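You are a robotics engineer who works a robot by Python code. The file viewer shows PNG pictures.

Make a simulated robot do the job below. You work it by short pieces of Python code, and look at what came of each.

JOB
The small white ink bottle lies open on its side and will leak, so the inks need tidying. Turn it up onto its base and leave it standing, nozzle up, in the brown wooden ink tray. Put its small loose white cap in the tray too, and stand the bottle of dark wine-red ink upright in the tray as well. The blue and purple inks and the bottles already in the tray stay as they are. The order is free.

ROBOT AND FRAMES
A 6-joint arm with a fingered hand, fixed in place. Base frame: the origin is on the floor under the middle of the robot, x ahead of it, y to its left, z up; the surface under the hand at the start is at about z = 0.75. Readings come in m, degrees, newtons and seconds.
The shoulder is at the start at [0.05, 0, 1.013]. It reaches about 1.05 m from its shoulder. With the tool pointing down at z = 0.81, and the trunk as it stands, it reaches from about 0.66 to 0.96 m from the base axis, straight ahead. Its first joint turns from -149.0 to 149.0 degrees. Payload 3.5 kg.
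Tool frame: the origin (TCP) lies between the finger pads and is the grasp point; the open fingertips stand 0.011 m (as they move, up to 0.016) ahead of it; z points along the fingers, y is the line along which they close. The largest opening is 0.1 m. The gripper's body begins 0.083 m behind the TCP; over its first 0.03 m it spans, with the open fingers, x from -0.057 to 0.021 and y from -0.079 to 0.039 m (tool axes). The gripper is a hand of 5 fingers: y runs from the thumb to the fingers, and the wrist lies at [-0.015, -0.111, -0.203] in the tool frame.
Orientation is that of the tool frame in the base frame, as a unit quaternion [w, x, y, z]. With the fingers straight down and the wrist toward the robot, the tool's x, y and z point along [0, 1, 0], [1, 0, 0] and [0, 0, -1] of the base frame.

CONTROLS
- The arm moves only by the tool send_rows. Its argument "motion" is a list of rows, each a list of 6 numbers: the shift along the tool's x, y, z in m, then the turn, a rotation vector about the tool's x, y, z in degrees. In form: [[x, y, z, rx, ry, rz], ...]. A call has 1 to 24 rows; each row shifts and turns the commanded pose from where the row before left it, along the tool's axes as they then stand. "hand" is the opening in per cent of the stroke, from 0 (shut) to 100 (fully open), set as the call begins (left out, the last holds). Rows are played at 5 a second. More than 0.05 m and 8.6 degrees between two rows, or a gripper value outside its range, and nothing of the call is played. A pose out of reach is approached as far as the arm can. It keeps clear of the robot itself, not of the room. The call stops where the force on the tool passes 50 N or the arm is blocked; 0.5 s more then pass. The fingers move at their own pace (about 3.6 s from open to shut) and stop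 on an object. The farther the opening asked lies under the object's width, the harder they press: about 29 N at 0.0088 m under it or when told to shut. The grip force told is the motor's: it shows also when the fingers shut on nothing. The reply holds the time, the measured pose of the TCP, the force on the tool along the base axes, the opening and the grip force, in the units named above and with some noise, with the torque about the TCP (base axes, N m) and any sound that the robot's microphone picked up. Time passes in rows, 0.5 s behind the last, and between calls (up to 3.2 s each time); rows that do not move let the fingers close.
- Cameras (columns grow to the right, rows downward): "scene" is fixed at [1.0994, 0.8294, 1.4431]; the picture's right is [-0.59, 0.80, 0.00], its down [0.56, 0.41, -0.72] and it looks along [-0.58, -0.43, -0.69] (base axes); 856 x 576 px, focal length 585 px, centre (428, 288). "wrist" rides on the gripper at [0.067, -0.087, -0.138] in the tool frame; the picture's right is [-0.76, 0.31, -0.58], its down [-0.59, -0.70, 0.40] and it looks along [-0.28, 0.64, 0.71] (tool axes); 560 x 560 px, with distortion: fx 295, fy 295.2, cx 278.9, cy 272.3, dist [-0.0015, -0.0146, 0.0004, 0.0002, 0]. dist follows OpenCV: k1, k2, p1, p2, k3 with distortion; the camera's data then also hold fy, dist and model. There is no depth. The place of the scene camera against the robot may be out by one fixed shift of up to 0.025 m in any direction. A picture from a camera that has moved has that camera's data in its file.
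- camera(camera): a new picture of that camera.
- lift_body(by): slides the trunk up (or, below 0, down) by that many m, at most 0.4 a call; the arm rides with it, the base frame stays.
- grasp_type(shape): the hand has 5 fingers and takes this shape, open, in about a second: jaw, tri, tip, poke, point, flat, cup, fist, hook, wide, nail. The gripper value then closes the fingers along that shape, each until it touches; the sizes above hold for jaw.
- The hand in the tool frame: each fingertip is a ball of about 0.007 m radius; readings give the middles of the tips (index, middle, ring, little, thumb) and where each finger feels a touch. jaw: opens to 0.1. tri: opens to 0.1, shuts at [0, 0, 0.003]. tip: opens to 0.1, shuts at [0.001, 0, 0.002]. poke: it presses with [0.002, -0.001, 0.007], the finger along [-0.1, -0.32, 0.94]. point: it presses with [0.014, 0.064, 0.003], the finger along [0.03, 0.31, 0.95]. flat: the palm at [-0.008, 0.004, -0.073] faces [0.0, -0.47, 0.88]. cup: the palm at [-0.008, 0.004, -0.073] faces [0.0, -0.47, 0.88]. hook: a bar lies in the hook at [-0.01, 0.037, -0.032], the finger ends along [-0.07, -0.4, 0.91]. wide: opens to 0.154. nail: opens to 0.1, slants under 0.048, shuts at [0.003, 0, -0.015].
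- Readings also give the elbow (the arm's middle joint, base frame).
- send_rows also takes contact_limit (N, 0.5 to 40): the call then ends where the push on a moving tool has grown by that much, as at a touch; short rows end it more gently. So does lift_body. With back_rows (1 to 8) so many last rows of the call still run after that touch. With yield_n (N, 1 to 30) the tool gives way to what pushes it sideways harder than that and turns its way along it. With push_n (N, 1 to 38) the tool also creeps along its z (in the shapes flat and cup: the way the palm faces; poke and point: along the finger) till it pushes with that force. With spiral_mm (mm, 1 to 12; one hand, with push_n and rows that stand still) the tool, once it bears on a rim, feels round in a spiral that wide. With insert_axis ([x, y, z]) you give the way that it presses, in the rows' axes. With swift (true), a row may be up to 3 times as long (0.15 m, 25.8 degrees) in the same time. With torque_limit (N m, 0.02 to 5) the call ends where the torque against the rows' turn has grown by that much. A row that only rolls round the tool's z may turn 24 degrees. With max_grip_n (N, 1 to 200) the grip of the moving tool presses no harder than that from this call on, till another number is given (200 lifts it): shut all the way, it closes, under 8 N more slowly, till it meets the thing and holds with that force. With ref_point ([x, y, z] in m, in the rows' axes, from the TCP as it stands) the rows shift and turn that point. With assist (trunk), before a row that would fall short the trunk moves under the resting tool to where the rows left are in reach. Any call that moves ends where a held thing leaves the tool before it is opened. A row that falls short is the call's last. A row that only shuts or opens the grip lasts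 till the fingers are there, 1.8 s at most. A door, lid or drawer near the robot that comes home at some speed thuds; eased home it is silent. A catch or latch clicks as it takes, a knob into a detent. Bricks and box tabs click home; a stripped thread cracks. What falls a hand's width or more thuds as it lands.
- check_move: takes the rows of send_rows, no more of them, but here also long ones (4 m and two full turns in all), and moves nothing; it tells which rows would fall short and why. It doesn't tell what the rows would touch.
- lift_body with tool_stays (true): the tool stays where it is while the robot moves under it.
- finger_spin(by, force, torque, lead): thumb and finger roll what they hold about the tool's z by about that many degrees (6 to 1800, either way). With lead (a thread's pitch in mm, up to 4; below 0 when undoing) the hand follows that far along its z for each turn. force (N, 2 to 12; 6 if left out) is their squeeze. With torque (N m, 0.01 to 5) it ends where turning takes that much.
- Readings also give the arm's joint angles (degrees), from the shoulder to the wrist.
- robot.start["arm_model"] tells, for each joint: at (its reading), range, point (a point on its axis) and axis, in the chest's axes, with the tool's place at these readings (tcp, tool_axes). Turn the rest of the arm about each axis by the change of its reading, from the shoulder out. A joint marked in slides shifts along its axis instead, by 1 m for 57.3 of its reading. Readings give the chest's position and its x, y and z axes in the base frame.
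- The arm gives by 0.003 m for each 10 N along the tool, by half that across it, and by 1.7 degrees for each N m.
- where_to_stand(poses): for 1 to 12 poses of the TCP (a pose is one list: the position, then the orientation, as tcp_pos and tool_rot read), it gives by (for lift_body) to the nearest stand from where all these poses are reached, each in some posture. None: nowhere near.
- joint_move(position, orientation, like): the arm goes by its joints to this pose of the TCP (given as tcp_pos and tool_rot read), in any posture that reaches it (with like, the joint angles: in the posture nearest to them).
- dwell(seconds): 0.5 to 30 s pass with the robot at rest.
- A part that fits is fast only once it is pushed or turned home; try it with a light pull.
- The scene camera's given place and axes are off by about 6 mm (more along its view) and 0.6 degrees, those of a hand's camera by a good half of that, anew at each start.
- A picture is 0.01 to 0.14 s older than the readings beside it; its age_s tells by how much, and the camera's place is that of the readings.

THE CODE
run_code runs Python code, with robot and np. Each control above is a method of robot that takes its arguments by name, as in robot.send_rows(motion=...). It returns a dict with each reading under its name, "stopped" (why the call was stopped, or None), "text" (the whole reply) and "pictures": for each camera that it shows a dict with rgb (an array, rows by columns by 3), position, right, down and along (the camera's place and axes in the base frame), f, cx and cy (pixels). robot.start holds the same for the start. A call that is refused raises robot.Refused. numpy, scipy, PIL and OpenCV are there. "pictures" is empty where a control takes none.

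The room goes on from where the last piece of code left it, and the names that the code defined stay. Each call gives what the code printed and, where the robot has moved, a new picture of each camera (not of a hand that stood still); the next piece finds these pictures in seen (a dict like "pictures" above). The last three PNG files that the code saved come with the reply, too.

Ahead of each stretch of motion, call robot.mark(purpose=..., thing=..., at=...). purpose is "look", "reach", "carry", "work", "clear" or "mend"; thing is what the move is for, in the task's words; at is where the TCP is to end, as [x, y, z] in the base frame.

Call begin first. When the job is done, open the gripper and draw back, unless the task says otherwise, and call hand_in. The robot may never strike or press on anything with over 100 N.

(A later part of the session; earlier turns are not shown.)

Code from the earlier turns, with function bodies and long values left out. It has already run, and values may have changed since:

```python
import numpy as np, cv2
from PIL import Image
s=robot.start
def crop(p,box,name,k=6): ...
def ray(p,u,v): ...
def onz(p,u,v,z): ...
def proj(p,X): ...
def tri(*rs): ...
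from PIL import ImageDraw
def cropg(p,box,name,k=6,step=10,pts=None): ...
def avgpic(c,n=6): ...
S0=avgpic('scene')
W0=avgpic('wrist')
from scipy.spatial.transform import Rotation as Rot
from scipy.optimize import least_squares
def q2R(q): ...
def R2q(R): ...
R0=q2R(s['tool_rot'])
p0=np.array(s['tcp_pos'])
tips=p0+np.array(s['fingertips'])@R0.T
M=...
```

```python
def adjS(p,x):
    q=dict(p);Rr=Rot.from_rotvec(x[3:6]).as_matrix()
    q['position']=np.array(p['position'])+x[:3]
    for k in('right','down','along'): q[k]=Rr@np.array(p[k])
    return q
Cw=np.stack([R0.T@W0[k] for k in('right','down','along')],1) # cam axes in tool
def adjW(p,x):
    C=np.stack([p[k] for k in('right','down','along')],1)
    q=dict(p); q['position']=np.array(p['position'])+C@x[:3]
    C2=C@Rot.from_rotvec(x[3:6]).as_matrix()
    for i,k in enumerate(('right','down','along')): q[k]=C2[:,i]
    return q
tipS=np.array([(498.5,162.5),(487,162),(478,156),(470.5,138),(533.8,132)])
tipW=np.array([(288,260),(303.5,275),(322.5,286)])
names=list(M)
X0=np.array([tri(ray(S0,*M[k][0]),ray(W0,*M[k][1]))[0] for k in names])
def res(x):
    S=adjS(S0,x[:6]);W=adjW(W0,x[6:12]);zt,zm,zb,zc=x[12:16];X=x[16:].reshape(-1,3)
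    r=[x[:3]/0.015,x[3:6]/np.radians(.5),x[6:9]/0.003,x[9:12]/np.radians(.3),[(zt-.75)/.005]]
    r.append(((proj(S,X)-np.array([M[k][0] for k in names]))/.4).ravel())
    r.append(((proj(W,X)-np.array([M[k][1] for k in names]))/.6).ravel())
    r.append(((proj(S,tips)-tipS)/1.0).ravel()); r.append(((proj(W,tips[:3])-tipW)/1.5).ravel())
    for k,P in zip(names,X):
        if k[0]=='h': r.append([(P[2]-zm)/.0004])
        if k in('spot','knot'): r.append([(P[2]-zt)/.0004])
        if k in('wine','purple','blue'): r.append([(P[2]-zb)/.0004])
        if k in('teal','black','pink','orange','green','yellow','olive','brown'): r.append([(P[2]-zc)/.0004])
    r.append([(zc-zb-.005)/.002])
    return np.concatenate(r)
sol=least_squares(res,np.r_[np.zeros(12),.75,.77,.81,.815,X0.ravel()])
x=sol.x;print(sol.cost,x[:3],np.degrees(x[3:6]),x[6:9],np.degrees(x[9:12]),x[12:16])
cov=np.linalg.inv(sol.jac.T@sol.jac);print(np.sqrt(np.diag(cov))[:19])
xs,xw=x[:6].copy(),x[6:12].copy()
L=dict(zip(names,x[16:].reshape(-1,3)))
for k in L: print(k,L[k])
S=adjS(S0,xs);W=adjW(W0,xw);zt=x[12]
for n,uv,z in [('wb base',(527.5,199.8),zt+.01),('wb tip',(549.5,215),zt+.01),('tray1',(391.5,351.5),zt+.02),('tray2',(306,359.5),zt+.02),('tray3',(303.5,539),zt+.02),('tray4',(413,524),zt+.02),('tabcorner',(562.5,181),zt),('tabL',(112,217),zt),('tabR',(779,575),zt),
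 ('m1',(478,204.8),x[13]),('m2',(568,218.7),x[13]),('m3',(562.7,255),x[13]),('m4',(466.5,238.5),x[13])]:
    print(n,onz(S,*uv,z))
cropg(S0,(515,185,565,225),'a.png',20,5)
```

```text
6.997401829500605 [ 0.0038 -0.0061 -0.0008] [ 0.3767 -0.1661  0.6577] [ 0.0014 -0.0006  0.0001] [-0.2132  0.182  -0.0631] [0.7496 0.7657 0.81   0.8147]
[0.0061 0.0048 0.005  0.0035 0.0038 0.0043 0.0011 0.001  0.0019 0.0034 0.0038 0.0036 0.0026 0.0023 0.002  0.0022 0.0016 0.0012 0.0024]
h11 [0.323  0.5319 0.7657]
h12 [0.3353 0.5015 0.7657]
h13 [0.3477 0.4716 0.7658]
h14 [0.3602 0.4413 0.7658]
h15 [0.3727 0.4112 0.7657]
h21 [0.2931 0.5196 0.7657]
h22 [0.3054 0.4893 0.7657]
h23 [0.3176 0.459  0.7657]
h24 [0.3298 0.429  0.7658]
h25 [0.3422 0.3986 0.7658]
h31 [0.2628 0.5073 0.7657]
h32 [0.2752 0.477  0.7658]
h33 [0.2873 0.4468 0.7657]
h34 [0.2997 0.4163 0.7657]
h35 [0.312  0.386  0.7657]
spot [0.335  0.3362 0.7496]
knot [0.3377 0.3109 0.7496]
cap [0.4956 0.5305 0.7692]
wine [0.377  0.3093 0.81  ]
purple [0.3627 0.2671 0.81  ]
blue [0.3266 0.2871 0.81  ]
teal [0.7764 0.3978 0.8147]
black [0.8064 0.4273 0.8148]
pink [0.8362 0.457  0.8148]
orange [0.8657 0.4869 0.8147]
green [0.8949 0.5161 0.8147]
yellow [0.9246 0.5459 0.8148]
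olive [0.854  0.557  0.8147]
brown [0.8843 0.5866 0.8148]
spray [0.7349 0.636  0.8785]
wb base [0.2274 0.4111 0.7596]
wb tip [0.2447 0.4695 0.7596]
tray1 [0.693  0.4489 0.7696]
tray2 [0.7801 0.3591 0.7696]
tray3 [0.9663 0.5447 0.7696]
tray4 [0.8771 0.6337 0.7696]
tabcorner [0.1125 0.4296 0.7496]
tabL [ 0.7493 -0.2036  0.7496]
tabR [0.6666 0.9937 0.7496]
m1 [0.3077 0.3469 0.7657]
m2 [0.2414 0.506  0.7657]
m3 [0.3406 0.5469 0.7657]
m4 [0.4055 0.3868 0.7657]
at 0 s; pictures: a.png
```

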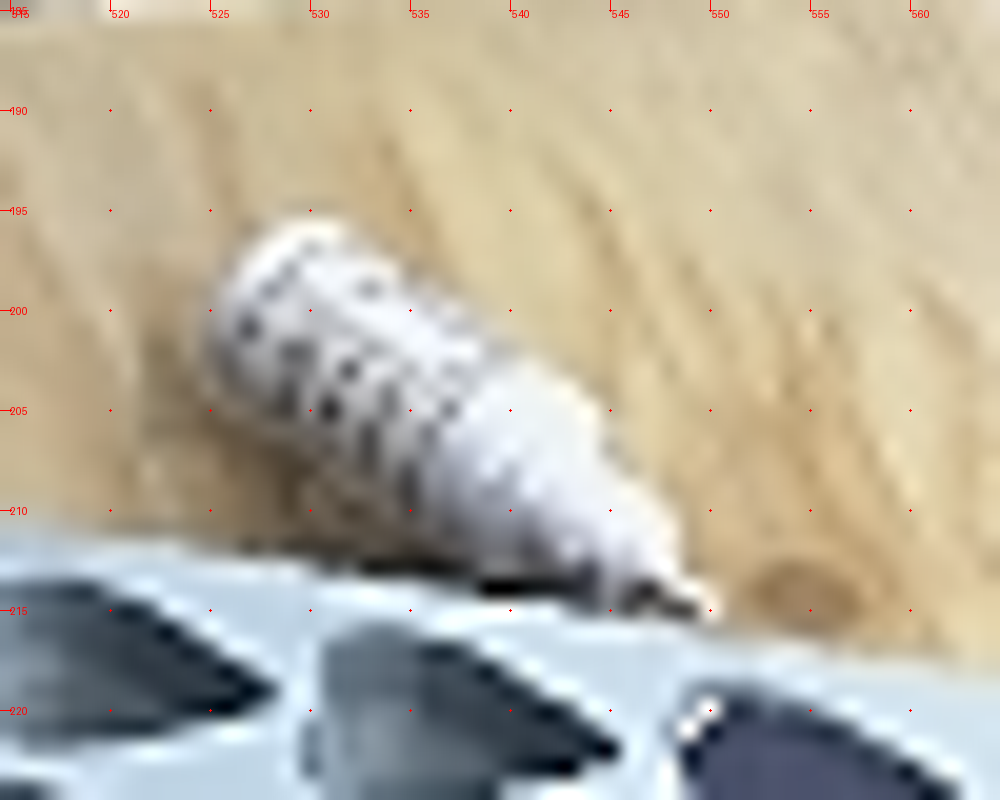

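```python
am=s['arm_model']
Z=np.array([0,0,1.]);U=np.array([1,1,0])/2**.5;V=np.array([-1,1,0])/2**.5
def uv(u,v,z): return u*U+v*V+z*Z
def fk(q,chest):
    Rr=np.eye(3);t=np.zeros(3)
    for i in range(7):
        ax=np.array(am['axis'][i]);pt=np.array(am['point'][i]);d=q[i]-am['at'][i]
        if not ax.any(): continue
        if am['slides'][i]: t=t+Rr@ax*d/57.3
        else:
            Ri=Rot.from_rotvec(ax/np.linalg.norm(ax)*np.radians(d)).as_matrix()
            t=t+Rr@(pt-Ri@pt);Rr=Rr@Ri
    Cx=np.array(s['chest axes']).T
    return chest+Cx@(Rr@np.array(am['tcp'])+t),Cx@Rr@np.array(am['tool_axes']).T
def ik(p,R,q0,dz=0):
    chest=np.array(s['chest position'])+dz*Z;idx=[0,1,3,4,5,6]
    def f(y):
        q=np.zeros(7);q[idx]=y;pp,RR=fk(q,chest)
        return np.r_[(pp-p)*5,Rot.from_matrix(RR@R.T).as_rotvec()]
    r=least_squares(f,np.array(q0,float)[idx],method='lm');q=np.zeros(7);q[idx]=r.x;return q
def az(d): return np.array([np.cos(np.radians(d)),np.sin(np.radians(d)),0])
def Rdown(yaz,tilt=0):
    y=az(yaz);z=-Z;x=np.cross(y,z);return np.stack([x,y,z],1)@Rot.from_rotvec([0,-np.radians(tilt),0]).as_matrix()
q0=np.array(s['joint angles'])
for dz in(0,.1,.15,.2):
    print('dz',dz)
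    for al in(35,40,45,50):
        print(' pick',al,ik(np.array([.234,.433,.76]),Rdown(-16.5,al),q0,dz).round(1))
    for ya in(-110,-90,-70,-45,-20):
        print(' place',ya,ik(uv(.86,-.21,.78),Rdown(ya,-45),q0,dz).round(1))
    for ya in(-45,135):print(' wine',ya,ik(np.array([.377,.309,.80]),Rdown(ya),q0,dz).round(1))
    for ya in(0,45,75):
        print(' cap',ya,ik(np.array([.4956,.5305,.765]),Rdown(ya),q0,dz).round(1),ik(uv(.93,-.21,.8),Rdown(ya),q0,dz).round(1))
for n,a,b in[('box1',(455.5,332.5),(217,224)),('box2',(498,328),(174.5,222.5)),('box3',(504.5,348.5),(168,197)),('box4',(460,353),(210,200.5)),('pick',(461,309),(223,226.5))]:
    X,e=tri(ray(S,*a),ray(W,*b));print(n,X,X@U,X@V,e[0])
print('glass',onz(W,41,222,.75))
cropg(S0,(350,0,856,200),'a.png',3,50)
```

```text
dz 0
 pick 35 [ -79.2   82.2    0.     5.7  -37.6 -115.    77.6]
 pick 40 [ -79.1   81.5    0.     6.6  -38.5 -118.2   74.5]
 pick 45 [ -78.9   80.6    0.     7.5  -39.7 -121.3   71.3]
 pick 50 [ -78.8   79.7    0.     8.4  -41.  -124.3   68. ]
 place -110 [ -45.8   83.3    0.    22.2  -51.9 -104.4  167.7]
 place -90 [-45.9  82.8   0.   18.4 -55.6 -88.2 156.5]
 place -70 [-44.3  82.2   0.   14.9 -56.2 -70.  144.8]
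 place -45 [-39.6  81.5   0.   11.5 -49.4 -45.9 124.5]
 place -20 [-32.7  81.2   0.   10.4 -17.4 -27.1  80. ]
 wine -45 [-57.7  88.6   0.   -1.9 -36.2 -96.5 101. ]
 wine 135 [ -30.    88.7    0.     0.1   35.9  -97.9 -102.8]
 cap 0 [-57.   85.8   0.    7.8 -33.2 -67.3  65. ] [-37.4  89.2   0.   19.1 -24.8 -60.8  44.1]
 cap 45 [-49.4  85.5   0.    5.9  -3.5 -48.6   5.9] [-31.4  89.2   0.   18.7  10.2 -53.5 -17.1]
 cap 75 [-44.1  85.7   0.    7.1  22.2 -54.9 -38.7] [-28.2  89.3   0.   20.8  28.9 -65.  -53.5]
dz 0.1
 pick 35 [ -79.2   72.7    0.     7.   -35.4 -107.3   83.7]
 pick 40 [ -79.1   72.3    0.     7.9  -36.  -110.9   80.6]
 pick 45 [ -78.9   71.7    0.     8.9  -36.7 -114.2   77.5]
 pick 50 [ -78.8   71.     0.     9.8  -37.7 -117.5   74.4]
 place -110 [ -45.8   76.9    0.    23.1  -50.8 -100.4  172.9]
 place -90 [-45.9  75.8   0.   19.5 -55.9 -84.3 162.2]
 place -70 [-44.3  74.7   0.   16.  -58.7 -66.  151.6]
 place -45 [-39.6  73.4   0.   12.8 -56.3 -41.  133.9]
 place -20 [-32.7  72.9   0.   11.7 -24.4 -19.3  87.5]
 wine -45 [-57.7  76.1   0.   -1.2 -36.  -86.3 108.4]
 wine 135 [ -30.    77.     0.     0.8   35.6  -88.4 -109.6]
 cap 0 [-57.   76.7   0.    8.7 -35.7 -59.8  70.8] [-37.4  82.2   0.   19.5 -26.7 -54.5  47.7]
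 cap 45 [-49.4  75.9   0.    6.8  -4.2 -39.1   6.8] [-31.4  82.2   0.   19.1  11.3 -46.5 -18.8]
 cap 75 [-44.1  76.4   0.    8.   25.2 -46.4 -43.5] [-28.2  82.5   0.   21.2  30.7 -59.2 -57.3]
dz 0.15
 pick 35 [ -79.2   68.3    0.     7.9  -34.7 -103.7   86.3]
 pick 40 [ -79.1   68.     0.     8.9  -35.1 -107.4   83.3]
 pick 45 [ -78.9   67.5    0.     9.9  -35.7 -110.9   80.2]
 pick 50 [ -78.8   67.     0.    10.8  -36.5 -114.3   77.1]
 place -110 [-45.8  73.8   0.   23.9 -50.4 -98.4 175.3]
 place -90 [-45.9  72.5   0.   20.2 -56.3 -82.4 165. ]
 place -70 [-44.3  71.1   0.   16.9 -60.2 -64.2 155. ]
 place -45 [-39.6  69.6   0.   13.7 -60.1 -39.  139. ]
 place -20 [-32.7  69.    0.   12.6 -30.1 -15.8  93.5]
 wine -45 [-57.7  70.2   0.   -0.3 -36.4 -81.6 111.9]
 wine 135 [ -30.    71.5    0.     1.6 -324.2  -84.   247.1]
 cap 0 [-57.   72.3   0.    9.5 -37.3 -56.3  73.8] [-37.4  78.8   0.   20.  -27.9 -51.4  49.7]
 cap 45 [-49.4  71.4   0.    7.6  -4.7 -34.6   7.4] [-31.4  78.7   0.   19.6  12.  -43.1 -19.8]
 cap 75 [-44.1  72.    0.    8.7  27.2 -42.4 -46.3] [ -28.2   79.2    0.    21.6 -328.2  -56.3  300.6]
dz 0.2
 pick 35 [ -79.2   64.1    0.     9.1  -34.2 -100.3   88.7]
 pick 40 [ -79.1   63.9    0.    10.1  -34.5 -104.    85.7]
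 pick 45 [ -78.9   63.6    0.    11.1  -34.9 -107.7   82.6]
 pick 50 [ -78.8   63.2    0.    12.1  -35.6 -111.2   79.6]
 place -110 [-45.8  70.7   0.   24.7 -50.1 -96.5 177.7]
 place -90 [-45.9  69.3   0.   21.2 -56.7 -80.6 167.7]
 place -70 [-44.3  67.7   0.   17.9 -61.7 -62.5 158.3]
 place -45 [-39.6  66.    0.   14.8 -64.2 -37.3 144.2]
 place -20 [-32.7  65.3   0.   13.7 -38.3 -12.7 102. ]
 wine -45 [-57.7  64.7   0.    0.8 -37.  -77.2 115.2]
 wine 135 [ -30.    66.4    0.     2.6   36.2  -79.8 -115.9]
 cap 0 [-57.   68.2   0.   10.4 -39.2 -53.1  76.9] [-37.4  75.5   0.   20.6 -29.3 -48.5  51.8]
 cap 45 [-49.4  67.1   0.    8.6  -5.3 -30.3   8.1] [-31.4  75.4   0.   20.3  12.8 -39.9 -20.9]
 cap 75 [-44.1  67.8   0.    9.7  29.6 -38.7 -49.4] [-28.2  76.    0.   22.2  33.  -53.6 -61.5]
box1 [0.624  0.5147 0.795 ] 0.8052114825316294 -0.07727874829902096 0.00018761188457729473
box2 [0.5791 0.5599 0.7954] 0.8053755413464709 -0.013603225269482355 0.00020710762602495209
box3 [0.6071 0.588  0.7957] 0.8450644972687793 -0.013452089576736064 0.0004960752754848891
box4 [0.6522 0.5428 0.7957] 0.8449937179806383 -0.0774074370521251 0.00018125903804166316
pick [0.6022 0.5078 0.8225] 0.7849024052944286 -0.06678539931148032 0.00038738926381088137
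glass [0.4986 0.6735 0.75  ]
at 0 s; pictures: a.png
```

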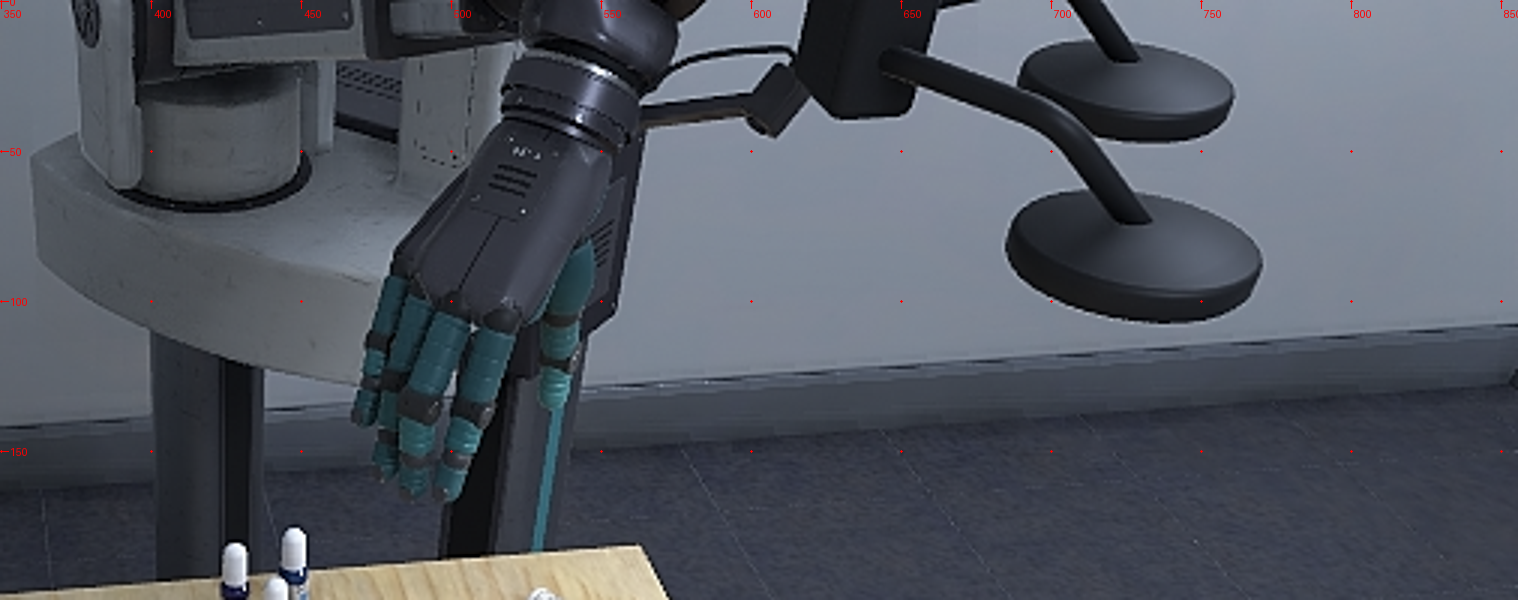

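```python
g=(255*(S0['rgb']/255.)**0.55).astype(np.uint8)
cropg(g,(540,0,700,70),'a.png',9,20)
cropg(g,(340,0,800,130),'b.png',3,50)
poses=[[.234,.433,.76]+R2q(Rdown(-16.5,45)),[.234,.433,.84]+R2q(Rdown(-16.5,45)),list(uv(.86,-.21,.78))+R2q(Rdown(-70,-45))]
print(robot.where_to_stand(poses=[[float(v) for v in p] for p in poses])['text'])
print(proj(S,W0['position']))
```

```text
by: None
[600.9304  42.6741]
at 0 s; pictures: scene, wrist, a.png, b.png
```

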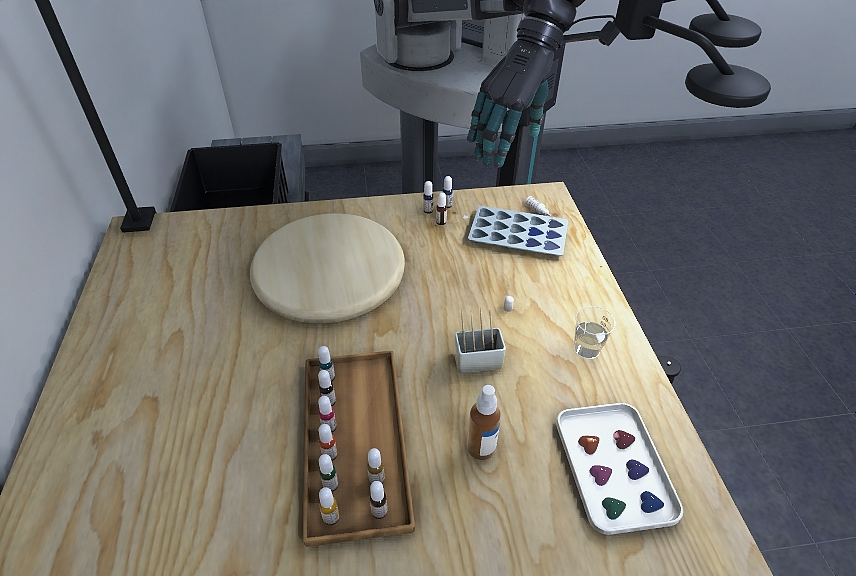

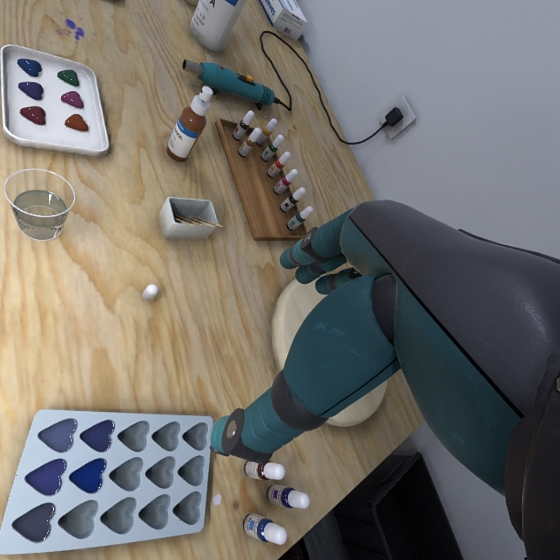

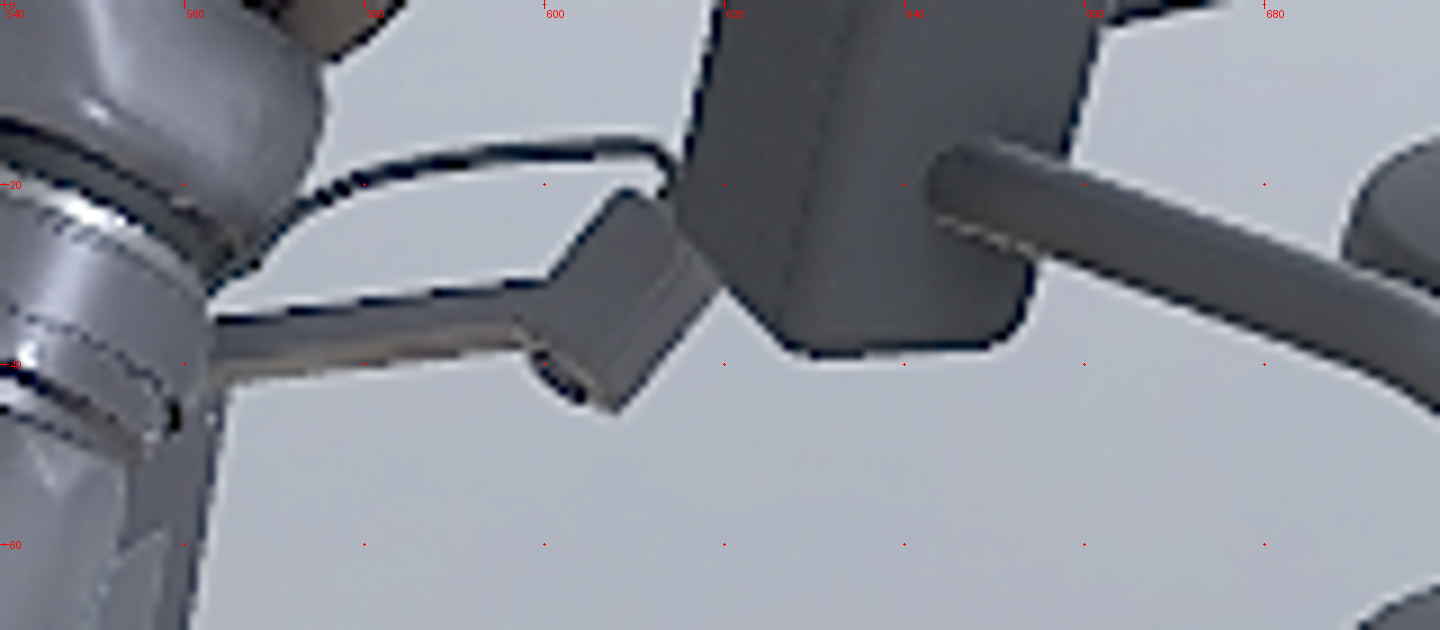

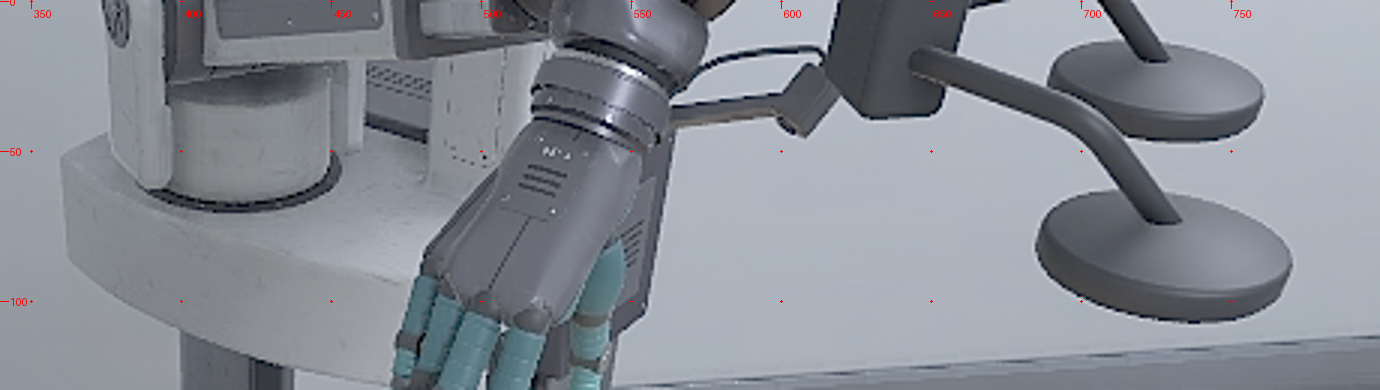

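```python
def wts(*prs): return robot.where_to_stand(poses=[[float(v) for v in list(p)+R2q(R)] for p,R in prs])['text']
for al in(25,30,35,40,45):
    print(al,[wts(([.234,.433,z],Rdown(-16.5,al))) for z in(.76,.79,.82,.85)])
for ya in(-70,-45,-20):
    print(ya,[wts((uv(.86,-.21,.78),Rdown(ya,t))) for t in(-45,-50,-55)])
```

```text
25 ['by: 0.0', 'by: 0.0', 'by: 0.0', 'by: 0.1']
30 ['by: 0.0', 'by: 0.0', 'by: 0.1', 'by: 0.1']
35 ['by: 0.0', 'by: 0.1', 'by: 0.1', 'by: 0.1']
40 ['by: 0.1', 'by: 0.1', 'by: 0.1', 'by: 0.2']
45 ['by: 0.1', 'by: 0.2', 'by: 0.2', 'by: 0.2']
-70 ['by: -0.1', 'by: -0.1', 'by: -0.1']
-45 ['by: -0.1', 'by: -0.1', 'by: -0.1']
-20 ['by: -0.1', 'by: 0.0', 'by: 0.0']
at 0 s; pictures: scene, wrist
```

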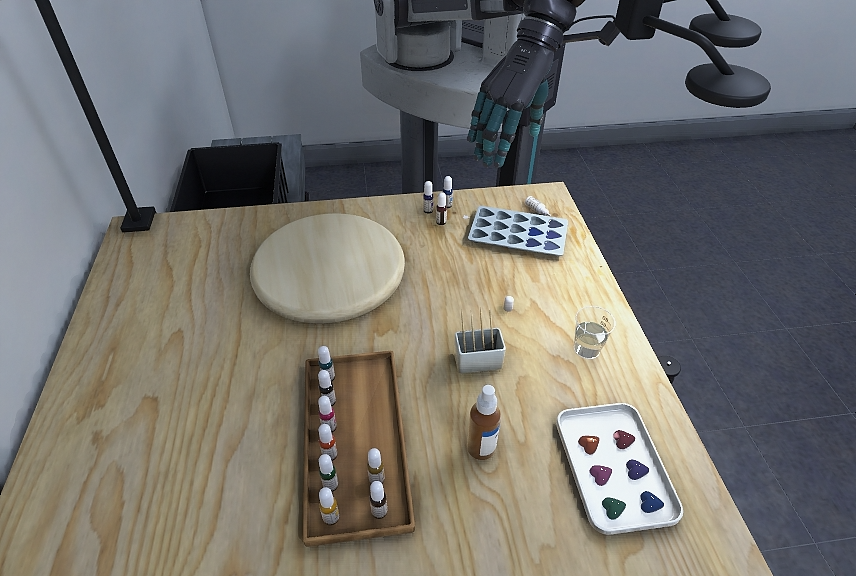

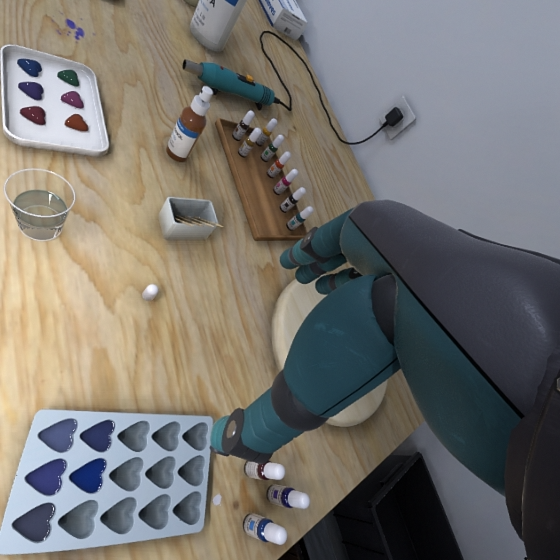

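```python
def rowto(p1,R1,p2,R2):
    return [float(v) for v in np.r_[R1.T@(np.array(p2)-p1),np.degrees(Rot.from_matrix(R1.T@R2).as_rotvec())]]
def chk(*prs,frm=None):
    p,R=frm if frm else (p0,R0);rows=[]
    for p2,R2 in prs: rows.append(rowto(p,R,p2,R2));p,R=np.array(p2),R2
    return robot.check_move(motion=rows)['text']
for ya in(-70,-45,-20):
    print(ya,chk((uv(.86,-.21,.88),Rdown(ya,-45)),(uv(.86,-.21,.78),Rdown(ya,-45))))
print(chk(([.234,.433,.85],Rdown(-16.5,20)),([.234,.433,.76],Rdown(-16.5,35))))
```

```text
-70 every row is in reach
fingertips at the last pose, as now bent (base frame): [[0.78, 0.409, 0.786], [0.772, 0.404, 0.771], [0.758, 0.399, 0.762], [0.732, 0.394, 0.766], [0.739, 0.514, 0.78]]
-45 every row is in reach
fingertips at the last pose, as now bent (base frame): [[0.799, 0.423, 0.786], [0.794, 0.415, 0.771], [0.783, 0.405, 0.762], [0.762, 0.39, 0.766], [0.717, 0.502, 0.78]]
-20 every row is in reach
fingertips at the last pose, as now bent (base frame): [[0.81, 0.444, 0.786], [0.809, 0.435, 0.771], [0.804, 0.421, 0.762], [0.791, 0.399, 0.766], [0.703, 0.481, 0.78]]
every row is in reach
fingertips at the last pose, as now bent (base frame): [[0.288, 0.422, 0.758], [0.286, 0.405, 0.765], [0.282, 0.394, 0.778], [0.278, 0.395, 0.803], [0.178, 0.447, 0.759]]
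at 0 s; pictures: scene, wrist
```

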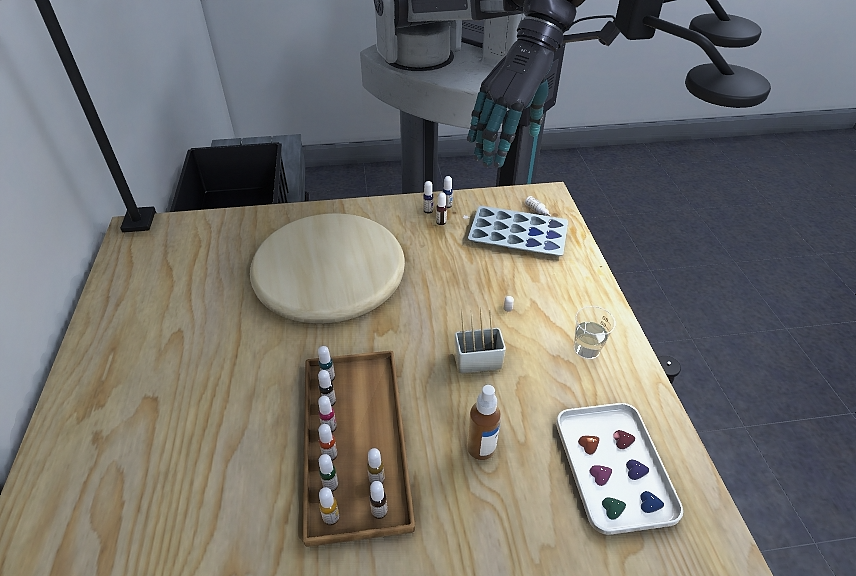

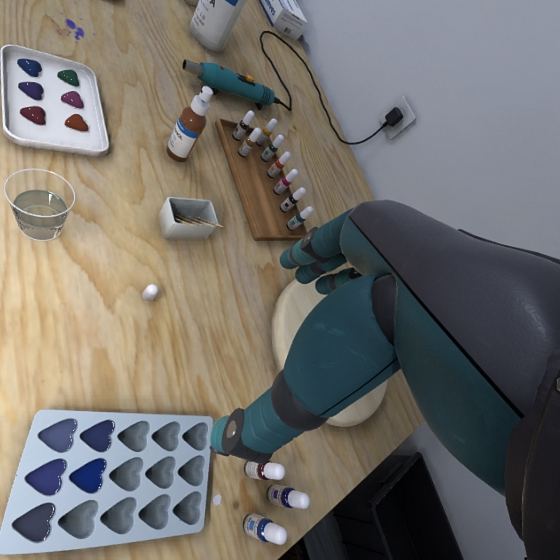

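```python
robot.mark(purpose='reach',thing='small white ink bottle',at=[0.234,0.433,0.762])
r=robot.grasp_type(shape='tri');print(r['text'])
S1=avgpic('scene',3);W1=avgpic('wrist',3)
g=(255*(S1['rgb']/255.)**0.6).astype(np.uint8)
cropg(g,(455,0,620,175),'a.png',7)
g=(255*(W1['rgb']/255.)**0.6).astype(np.uint8)
cropg(g,(190,180,560,480),'b.png',3,20)
```

```text
time_s: 0.9
tcp_pos: [0.4102, 0.4632, 0.9858]
tool_rot: [0.001, 0.707, 0.707, 0.0]
force: [0.1, -0.2, 0.6]
ft_torque: [0.0, -0.02, 0.02]
width: 0.0999
grasp_force: 0.2
shape: tri
fingertips: [[0.0081, 0.0551, 0.0001], [-0.0086, 0.0568, 0.0046], [-0.0245, -0.0152, -0.0351], [-0.0351, -0.0129, -0.0417], [-0.0008, -0.0587, 0.0032]]
joint angles: [-60.8, 109.1, 0.0, 3.5, -31.7, -89.1, 55.6]
elbow: [0.2543, 0.3632, 1.1566]
trunk travel left (down, up): [-0.508, 0.202]
chest position: [-0.0018, 0.0017, 1.0133]
chest axes: [[1.0, 0.0, 0.0013], [0.0, 1.0, -0.0017], [-0.0013, 0.0017, 1.0]]
at 1 s; pictures: scene, wrist, a.png, b.png
```

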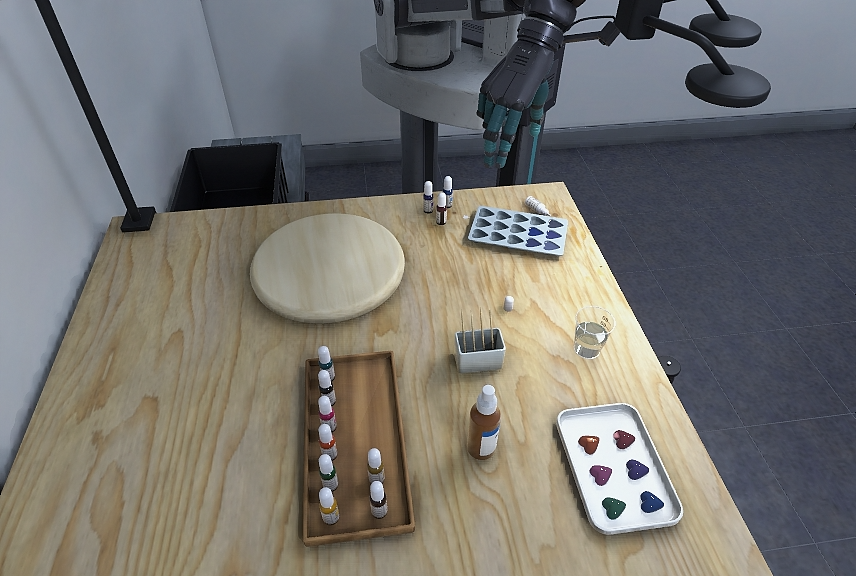

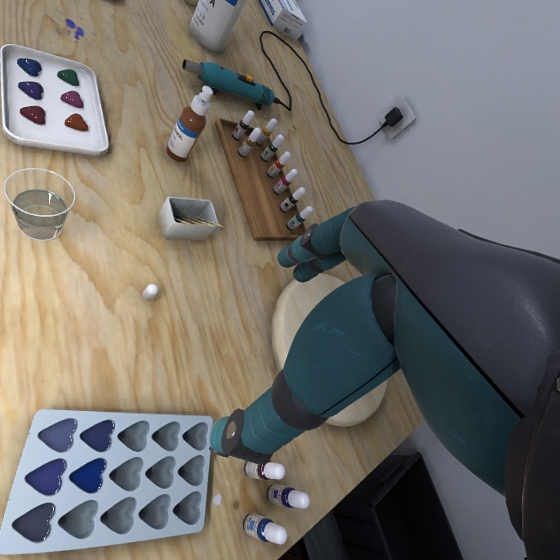

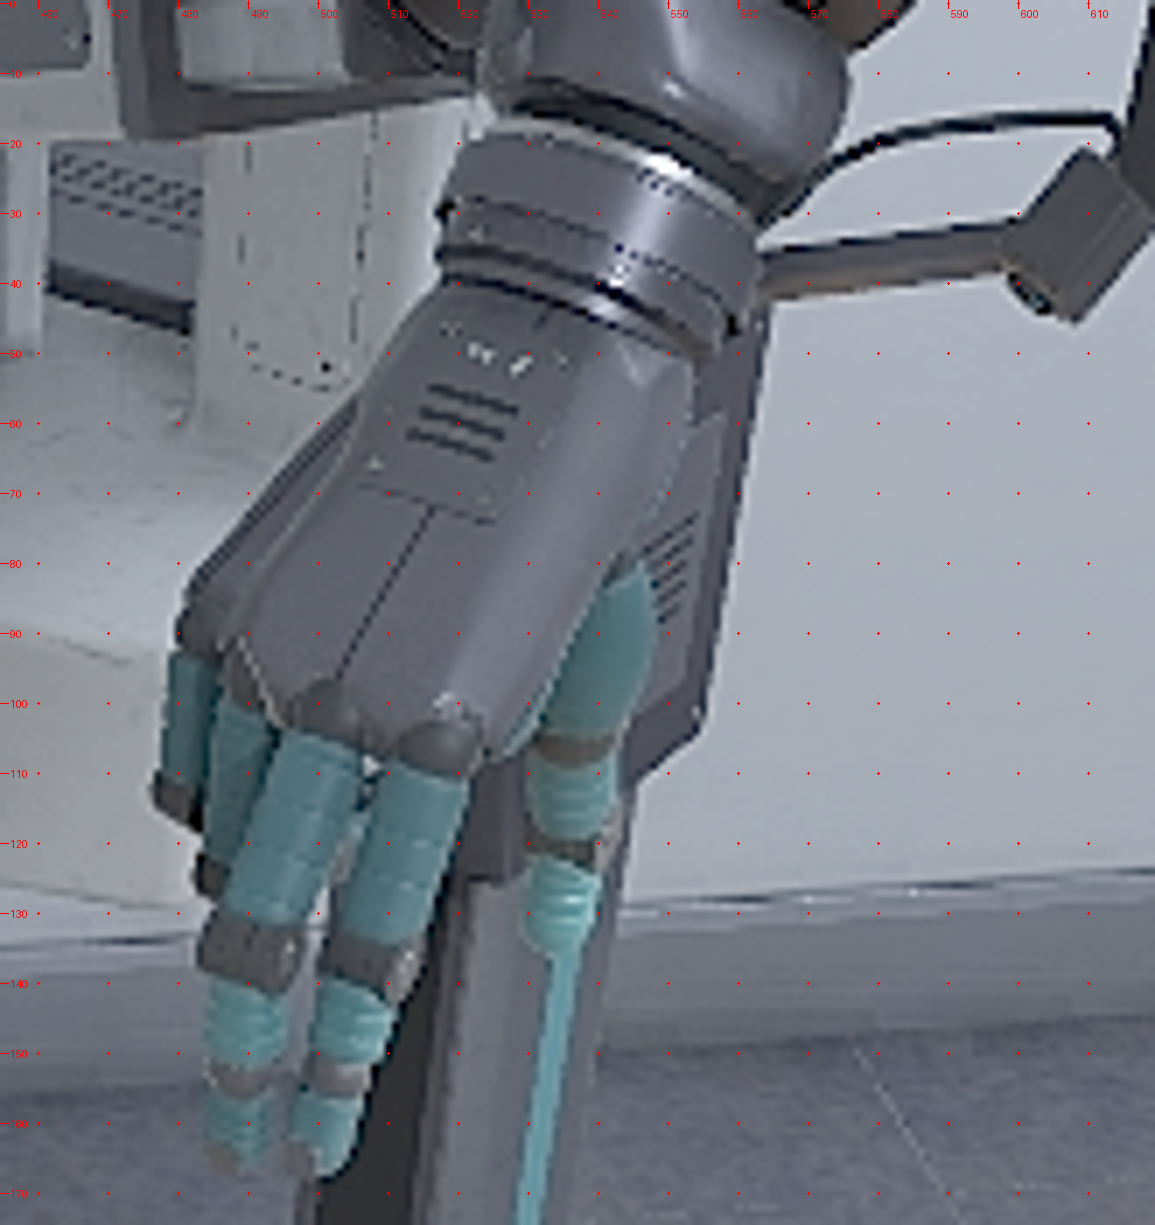

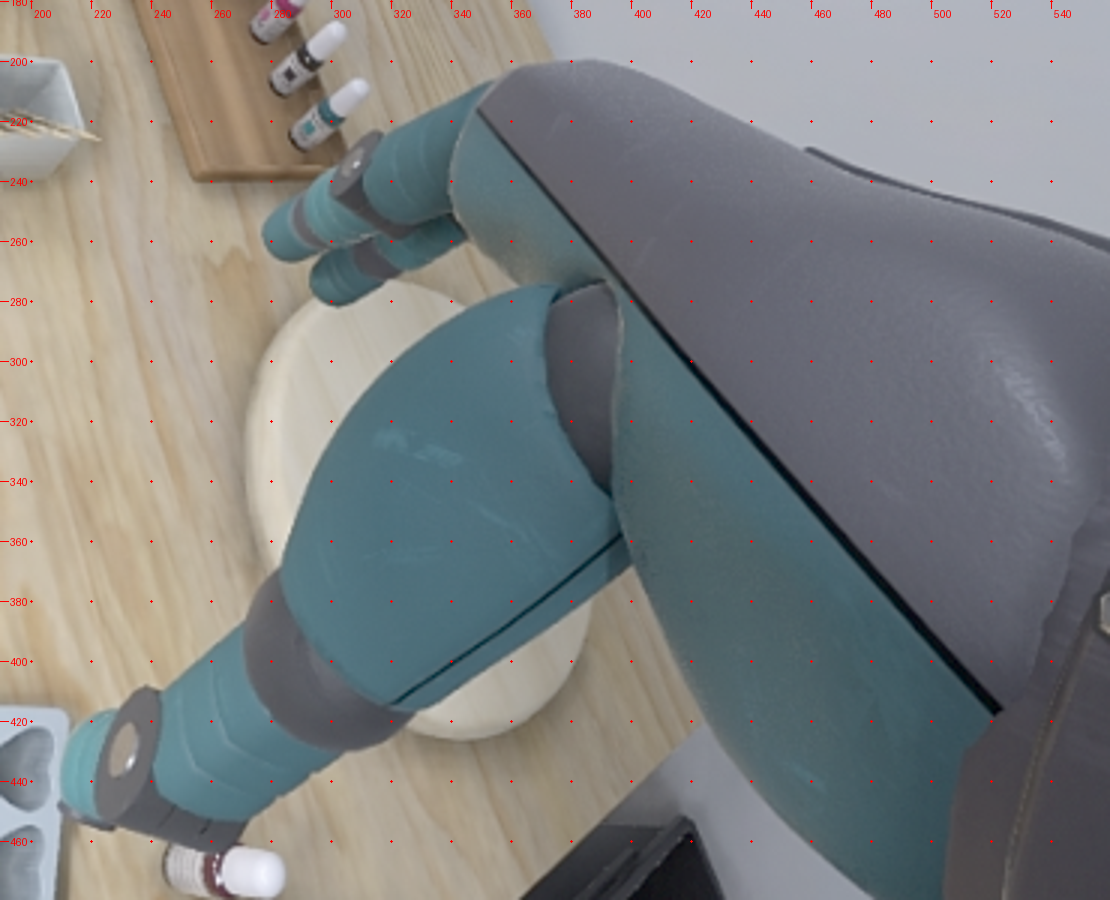

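```python
r=robot.lift_body(by=0.15,tool_stays=True);print(r['text'])
```

```text
time_s: 3.6
tcp_pos: [0.4097, 0.4638, 0.9874]
tool_rot: [0.001, 0.707, 0.707, 0.0]
force: [0.6, 0.5, -0.4]
ft_torque: [-0.02, 0.0, 0.02]
width: 0.0999
grasp_force: 0.0
shape: tri
fingertips: [[0.0081, 0.0551, 0.0001], [-0.0086, 0.0568, 0.0046], [-0.0234, -0.0165, -0.0402], [-0.033, -0.0154, -0.0482], [-0.0008, -0.0587, 0.0032]]
joint angles: [-60.8, 93.2, 0.0, 1.8, -32.9, -75.6, 64.1]
elbow: [0.25, 0.3605, 1.183]
trunk travel left (down, up): [-0.658, 0.052]
chest position: [-0.0021, 0.0024, 1.1603]
chest axes: [[1.0, 0.0, 0.0012], [0.0, 1.0, -0.0017], [-0.0012, 0.0017, 1.0]]
at 4 s; pictures: scene, wrist
```

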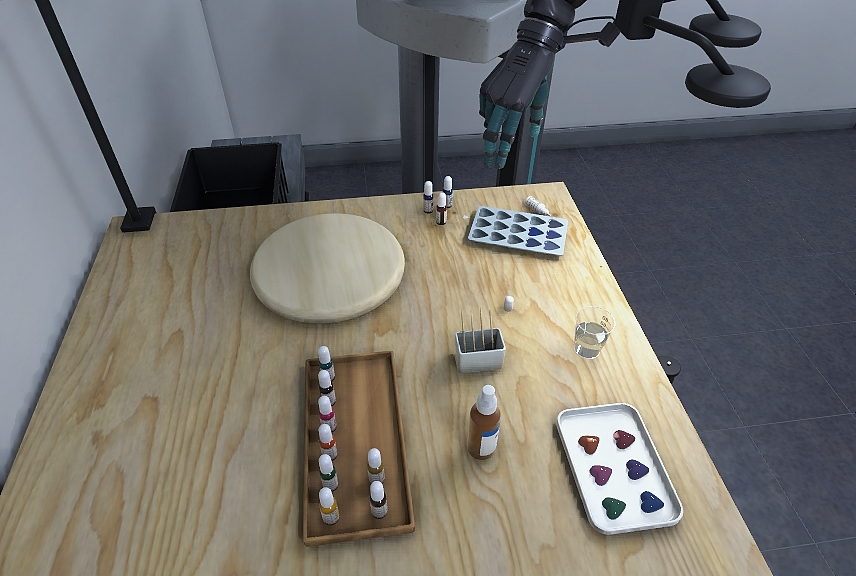

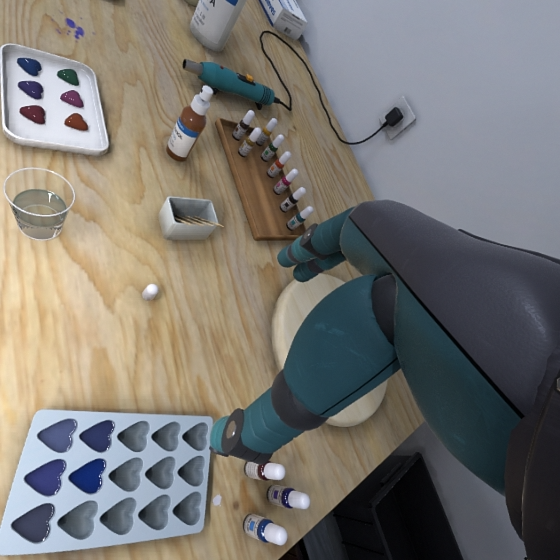

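```python
from scipy.interpolate import PchipInterpolator, CubicSpline
from scipy.spatial.transform import RotationSpline, Slerp
last=r
def cur(): return np.array(last['tcp_pos']),q2R(last['tool_rot'])
def plan(wps,step=.035,ang=6.5,ease=True,frm=None,nmin=1):
    wps=[frm if frm else cur()]+[(np.array(p,float),R) for p,R in wps]
    P=np.array([w[0] for w in wps]);Q=np.array([Rot.from_matrix(w[1]).as_quat() for w in wps])
    for i in range(1,len(Q)):
        if Q[i]@Q[i-1]<0:Q[i]*=-1
    def cost(P,Rs): return np.maximum(np.linalg.norm(np.diff(P,axis=0),axis=1)/step,np.degrees((Rs[:-1].inv()*Rs[1:]).magnitude())/ang)
    t=np.r_[0,np.cumsum(cost(P,Rot.from_quat(Q))+1e-6)]
    fp,fq=PchipInterpolator(t,P),PchipInterpolator(t,Q)
    tt=np.linspace(0,t[-1],400);c=np.r_[0,np.cumsum(cost(fp(tt),Rot.from_quat(fq(tt)))+1e-9)]
    n=nmin
    while True:
        w=np.ones(n)
        if ease and n>=5: w[[0,-1]]=.35;w[[1,-2]]=.75
        if w.sum()>=c[-1]:break
        n+=1
    ts=np.interp(np.r_[0,np.cumsum(w)]/w.sum()*c[-1],c,tt)
    poses=list(zip(fp(ts),Rot.from_quat(fq(ts)).as_matrix()))
    return [rowto(*poses[i],*poses[i+1]) for i in range(n)],poses
def show(r): print({k:r[k] for k in r if k in('stopped','time_s','tcp_pos','tool_rot','force','width','grasp_force','fingertips','joint angles') or 'touch' in k or 'sound' in k or 'feel' in k})
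def go(rows,**kw):
    global last
    for i in range(0,len(rows),24):
        last=robot.send_rows(motion=rows[i:i+24],**kw)
        if last['stopped']:break
    print(last['text']);return last
def iks(poses):
    q=np.array(last['joint angles']);out=[]
    for p,R in poses: q=ik(p,R,q,last['chest position'][2]-s['chest position'][2]);out.append(q)
    return np.array(out)
WR=np.array([-.015,-.111,-.203]);CAM=np.array([.067,-.087,-.138])
Rg=Rdown(-16.5,40)
pre=np.array([.234,.433,.762])-0.03*Rg[:,2]+0.025*Z
rows,poses=plan([([.35,.455,.865],Rdown(-6,12)),(pre,Rg)])
print(len(rows),pre);print(robot.check_move(motion=rows)['text'])
for (p,R),q in zip(poses,iks(poses)): print(p,proj(S,p+R@WR).round(),proj(S,p+R@CAM).round(),q.round())
```

```text
11 [0.2395 0.4515 0.81  ]
every row is in reach
fingertips at the last pose, as now bent (base frame): [[0.295, 0.44, 0.806], [0.292, 0.425, 0.813], [0.226, 0.462, 0.857], [0.227, 0.459, 0.869], [0.184, 0.465, 0.809]]
[0.4097 0.4638 0.9874] [564. -25.] [602.  43.] [-61.  93.   0.   2. -33. -76.  64.]
[0.4065 0.463  0.9765] [565. -17.] [602.  51.] [-61.  92.   0.   2. -34. -76.  65.]
[0.399  0.4613 0.9533] [568.   0.] [602.  68.] [-62.  90.   0.   2. -35. -75.  68.]
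[0.3871 0.4591 0.9231] [573.  21.] [603.  89.] [-64.  86.   0.   2. -37. -76.  71.]
[0.3724 0.457  0.8942] [581.  40.] [606. 108.] [-66.  83.   0.   3. -38. -78.  74.]
[0.3531 0.4552 0.8681] [592.  57.] [612. 126.] [-68.  80.   0.   3. -39. -82.  77.]
[0.3292 0.4538 0.8471] [607.  72.] [620. 141.] [-71.  78.   0.   4. -39. -87.  79.]
[0.3063 0.4528 0.8315] [622.  85.] [627. 153.] [-73.  76.   0.   5. -39. -93.  80.]
[0.2843 0.4521 0.8205] [635.  96.] [634. 164.] [-75.  75.   0.   7. -38. -99.  80.]
[0.2629 0.4517 0.8134] [648. 106.] [640. 172.] [ -77.   74.    0.    8.  -37. -105.   80.]
[0.2469 0.4515 0.8106] [657. 112.] [644. 177.] [ -78.   73.    0.    9.  -37. -109.   80.]
[0.2395 0.4515 0.81  ] [661. 115.] [645. 179.] [ -79.   73.    0.    9.  -36. -111.   80.]
at 4 s; pictures: scene, wrist
```

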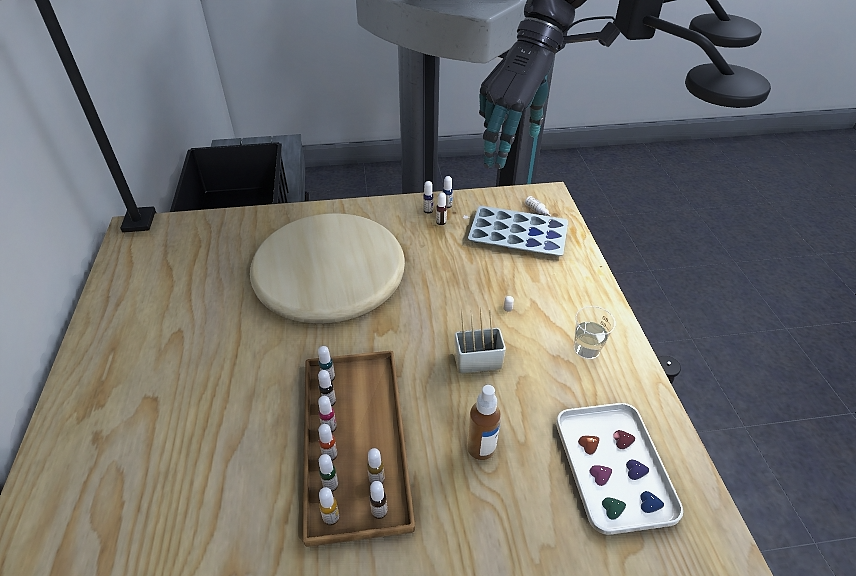

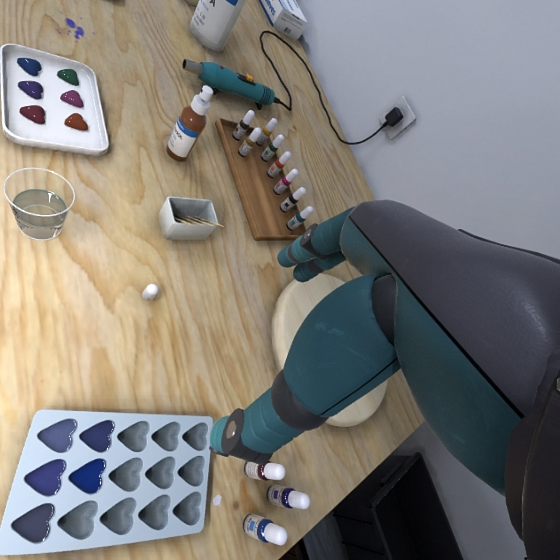

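```python
robot.mark(purpose='reach',thing='small white ink bottle',at=[0.234,0.433,0.762])
r=go(rows,hand=35)
S2=avgpic('scene',3);W2=avgpic('wrist',3)
cropg(W2,(60,200,400,500),'a.png',4,20)
```

```text
time_s: 6.7
tcp_pos: [0.24, 0.4504, 0.8112]
tool_rot: [0.206, 0.752, 0.563, -0.276]
force: [-0.2, -0.2, -0.2]
ft_torque: [-0.01, -0.02, 0.02]
width: 0.0348
grasp_force: 0.0
shape: tri
fingertips: [[0.0085, 0.0257, 0.0036], [-0.009, 0.0253, 0.004], [-0.0242, -0.0167, -0.0408], [-0.0327, -0.0161, -0.0481], [-0.0005, -0.025, 0.0027]]
joint angles: [-78.7, 73.1, 0.0, 8.8, -36.3, -111.3, 79.7]
elbow: [0.1546, 0.4996, 1.0088]
joints allow a turn about the tool's z of: [0.0, -130.0]
trunk travel left (down, up): [-0.658, 0.052]
chest position: [-0.0024, 0.0027, 1.1603]
chest axes: [[1.0, 0.0, 0.0016], [0.0, 1.0, -0.0019], [-0.0016, 0.0019, 1.0]]
at 7 s; pictures: scene, wrist, a.png
```

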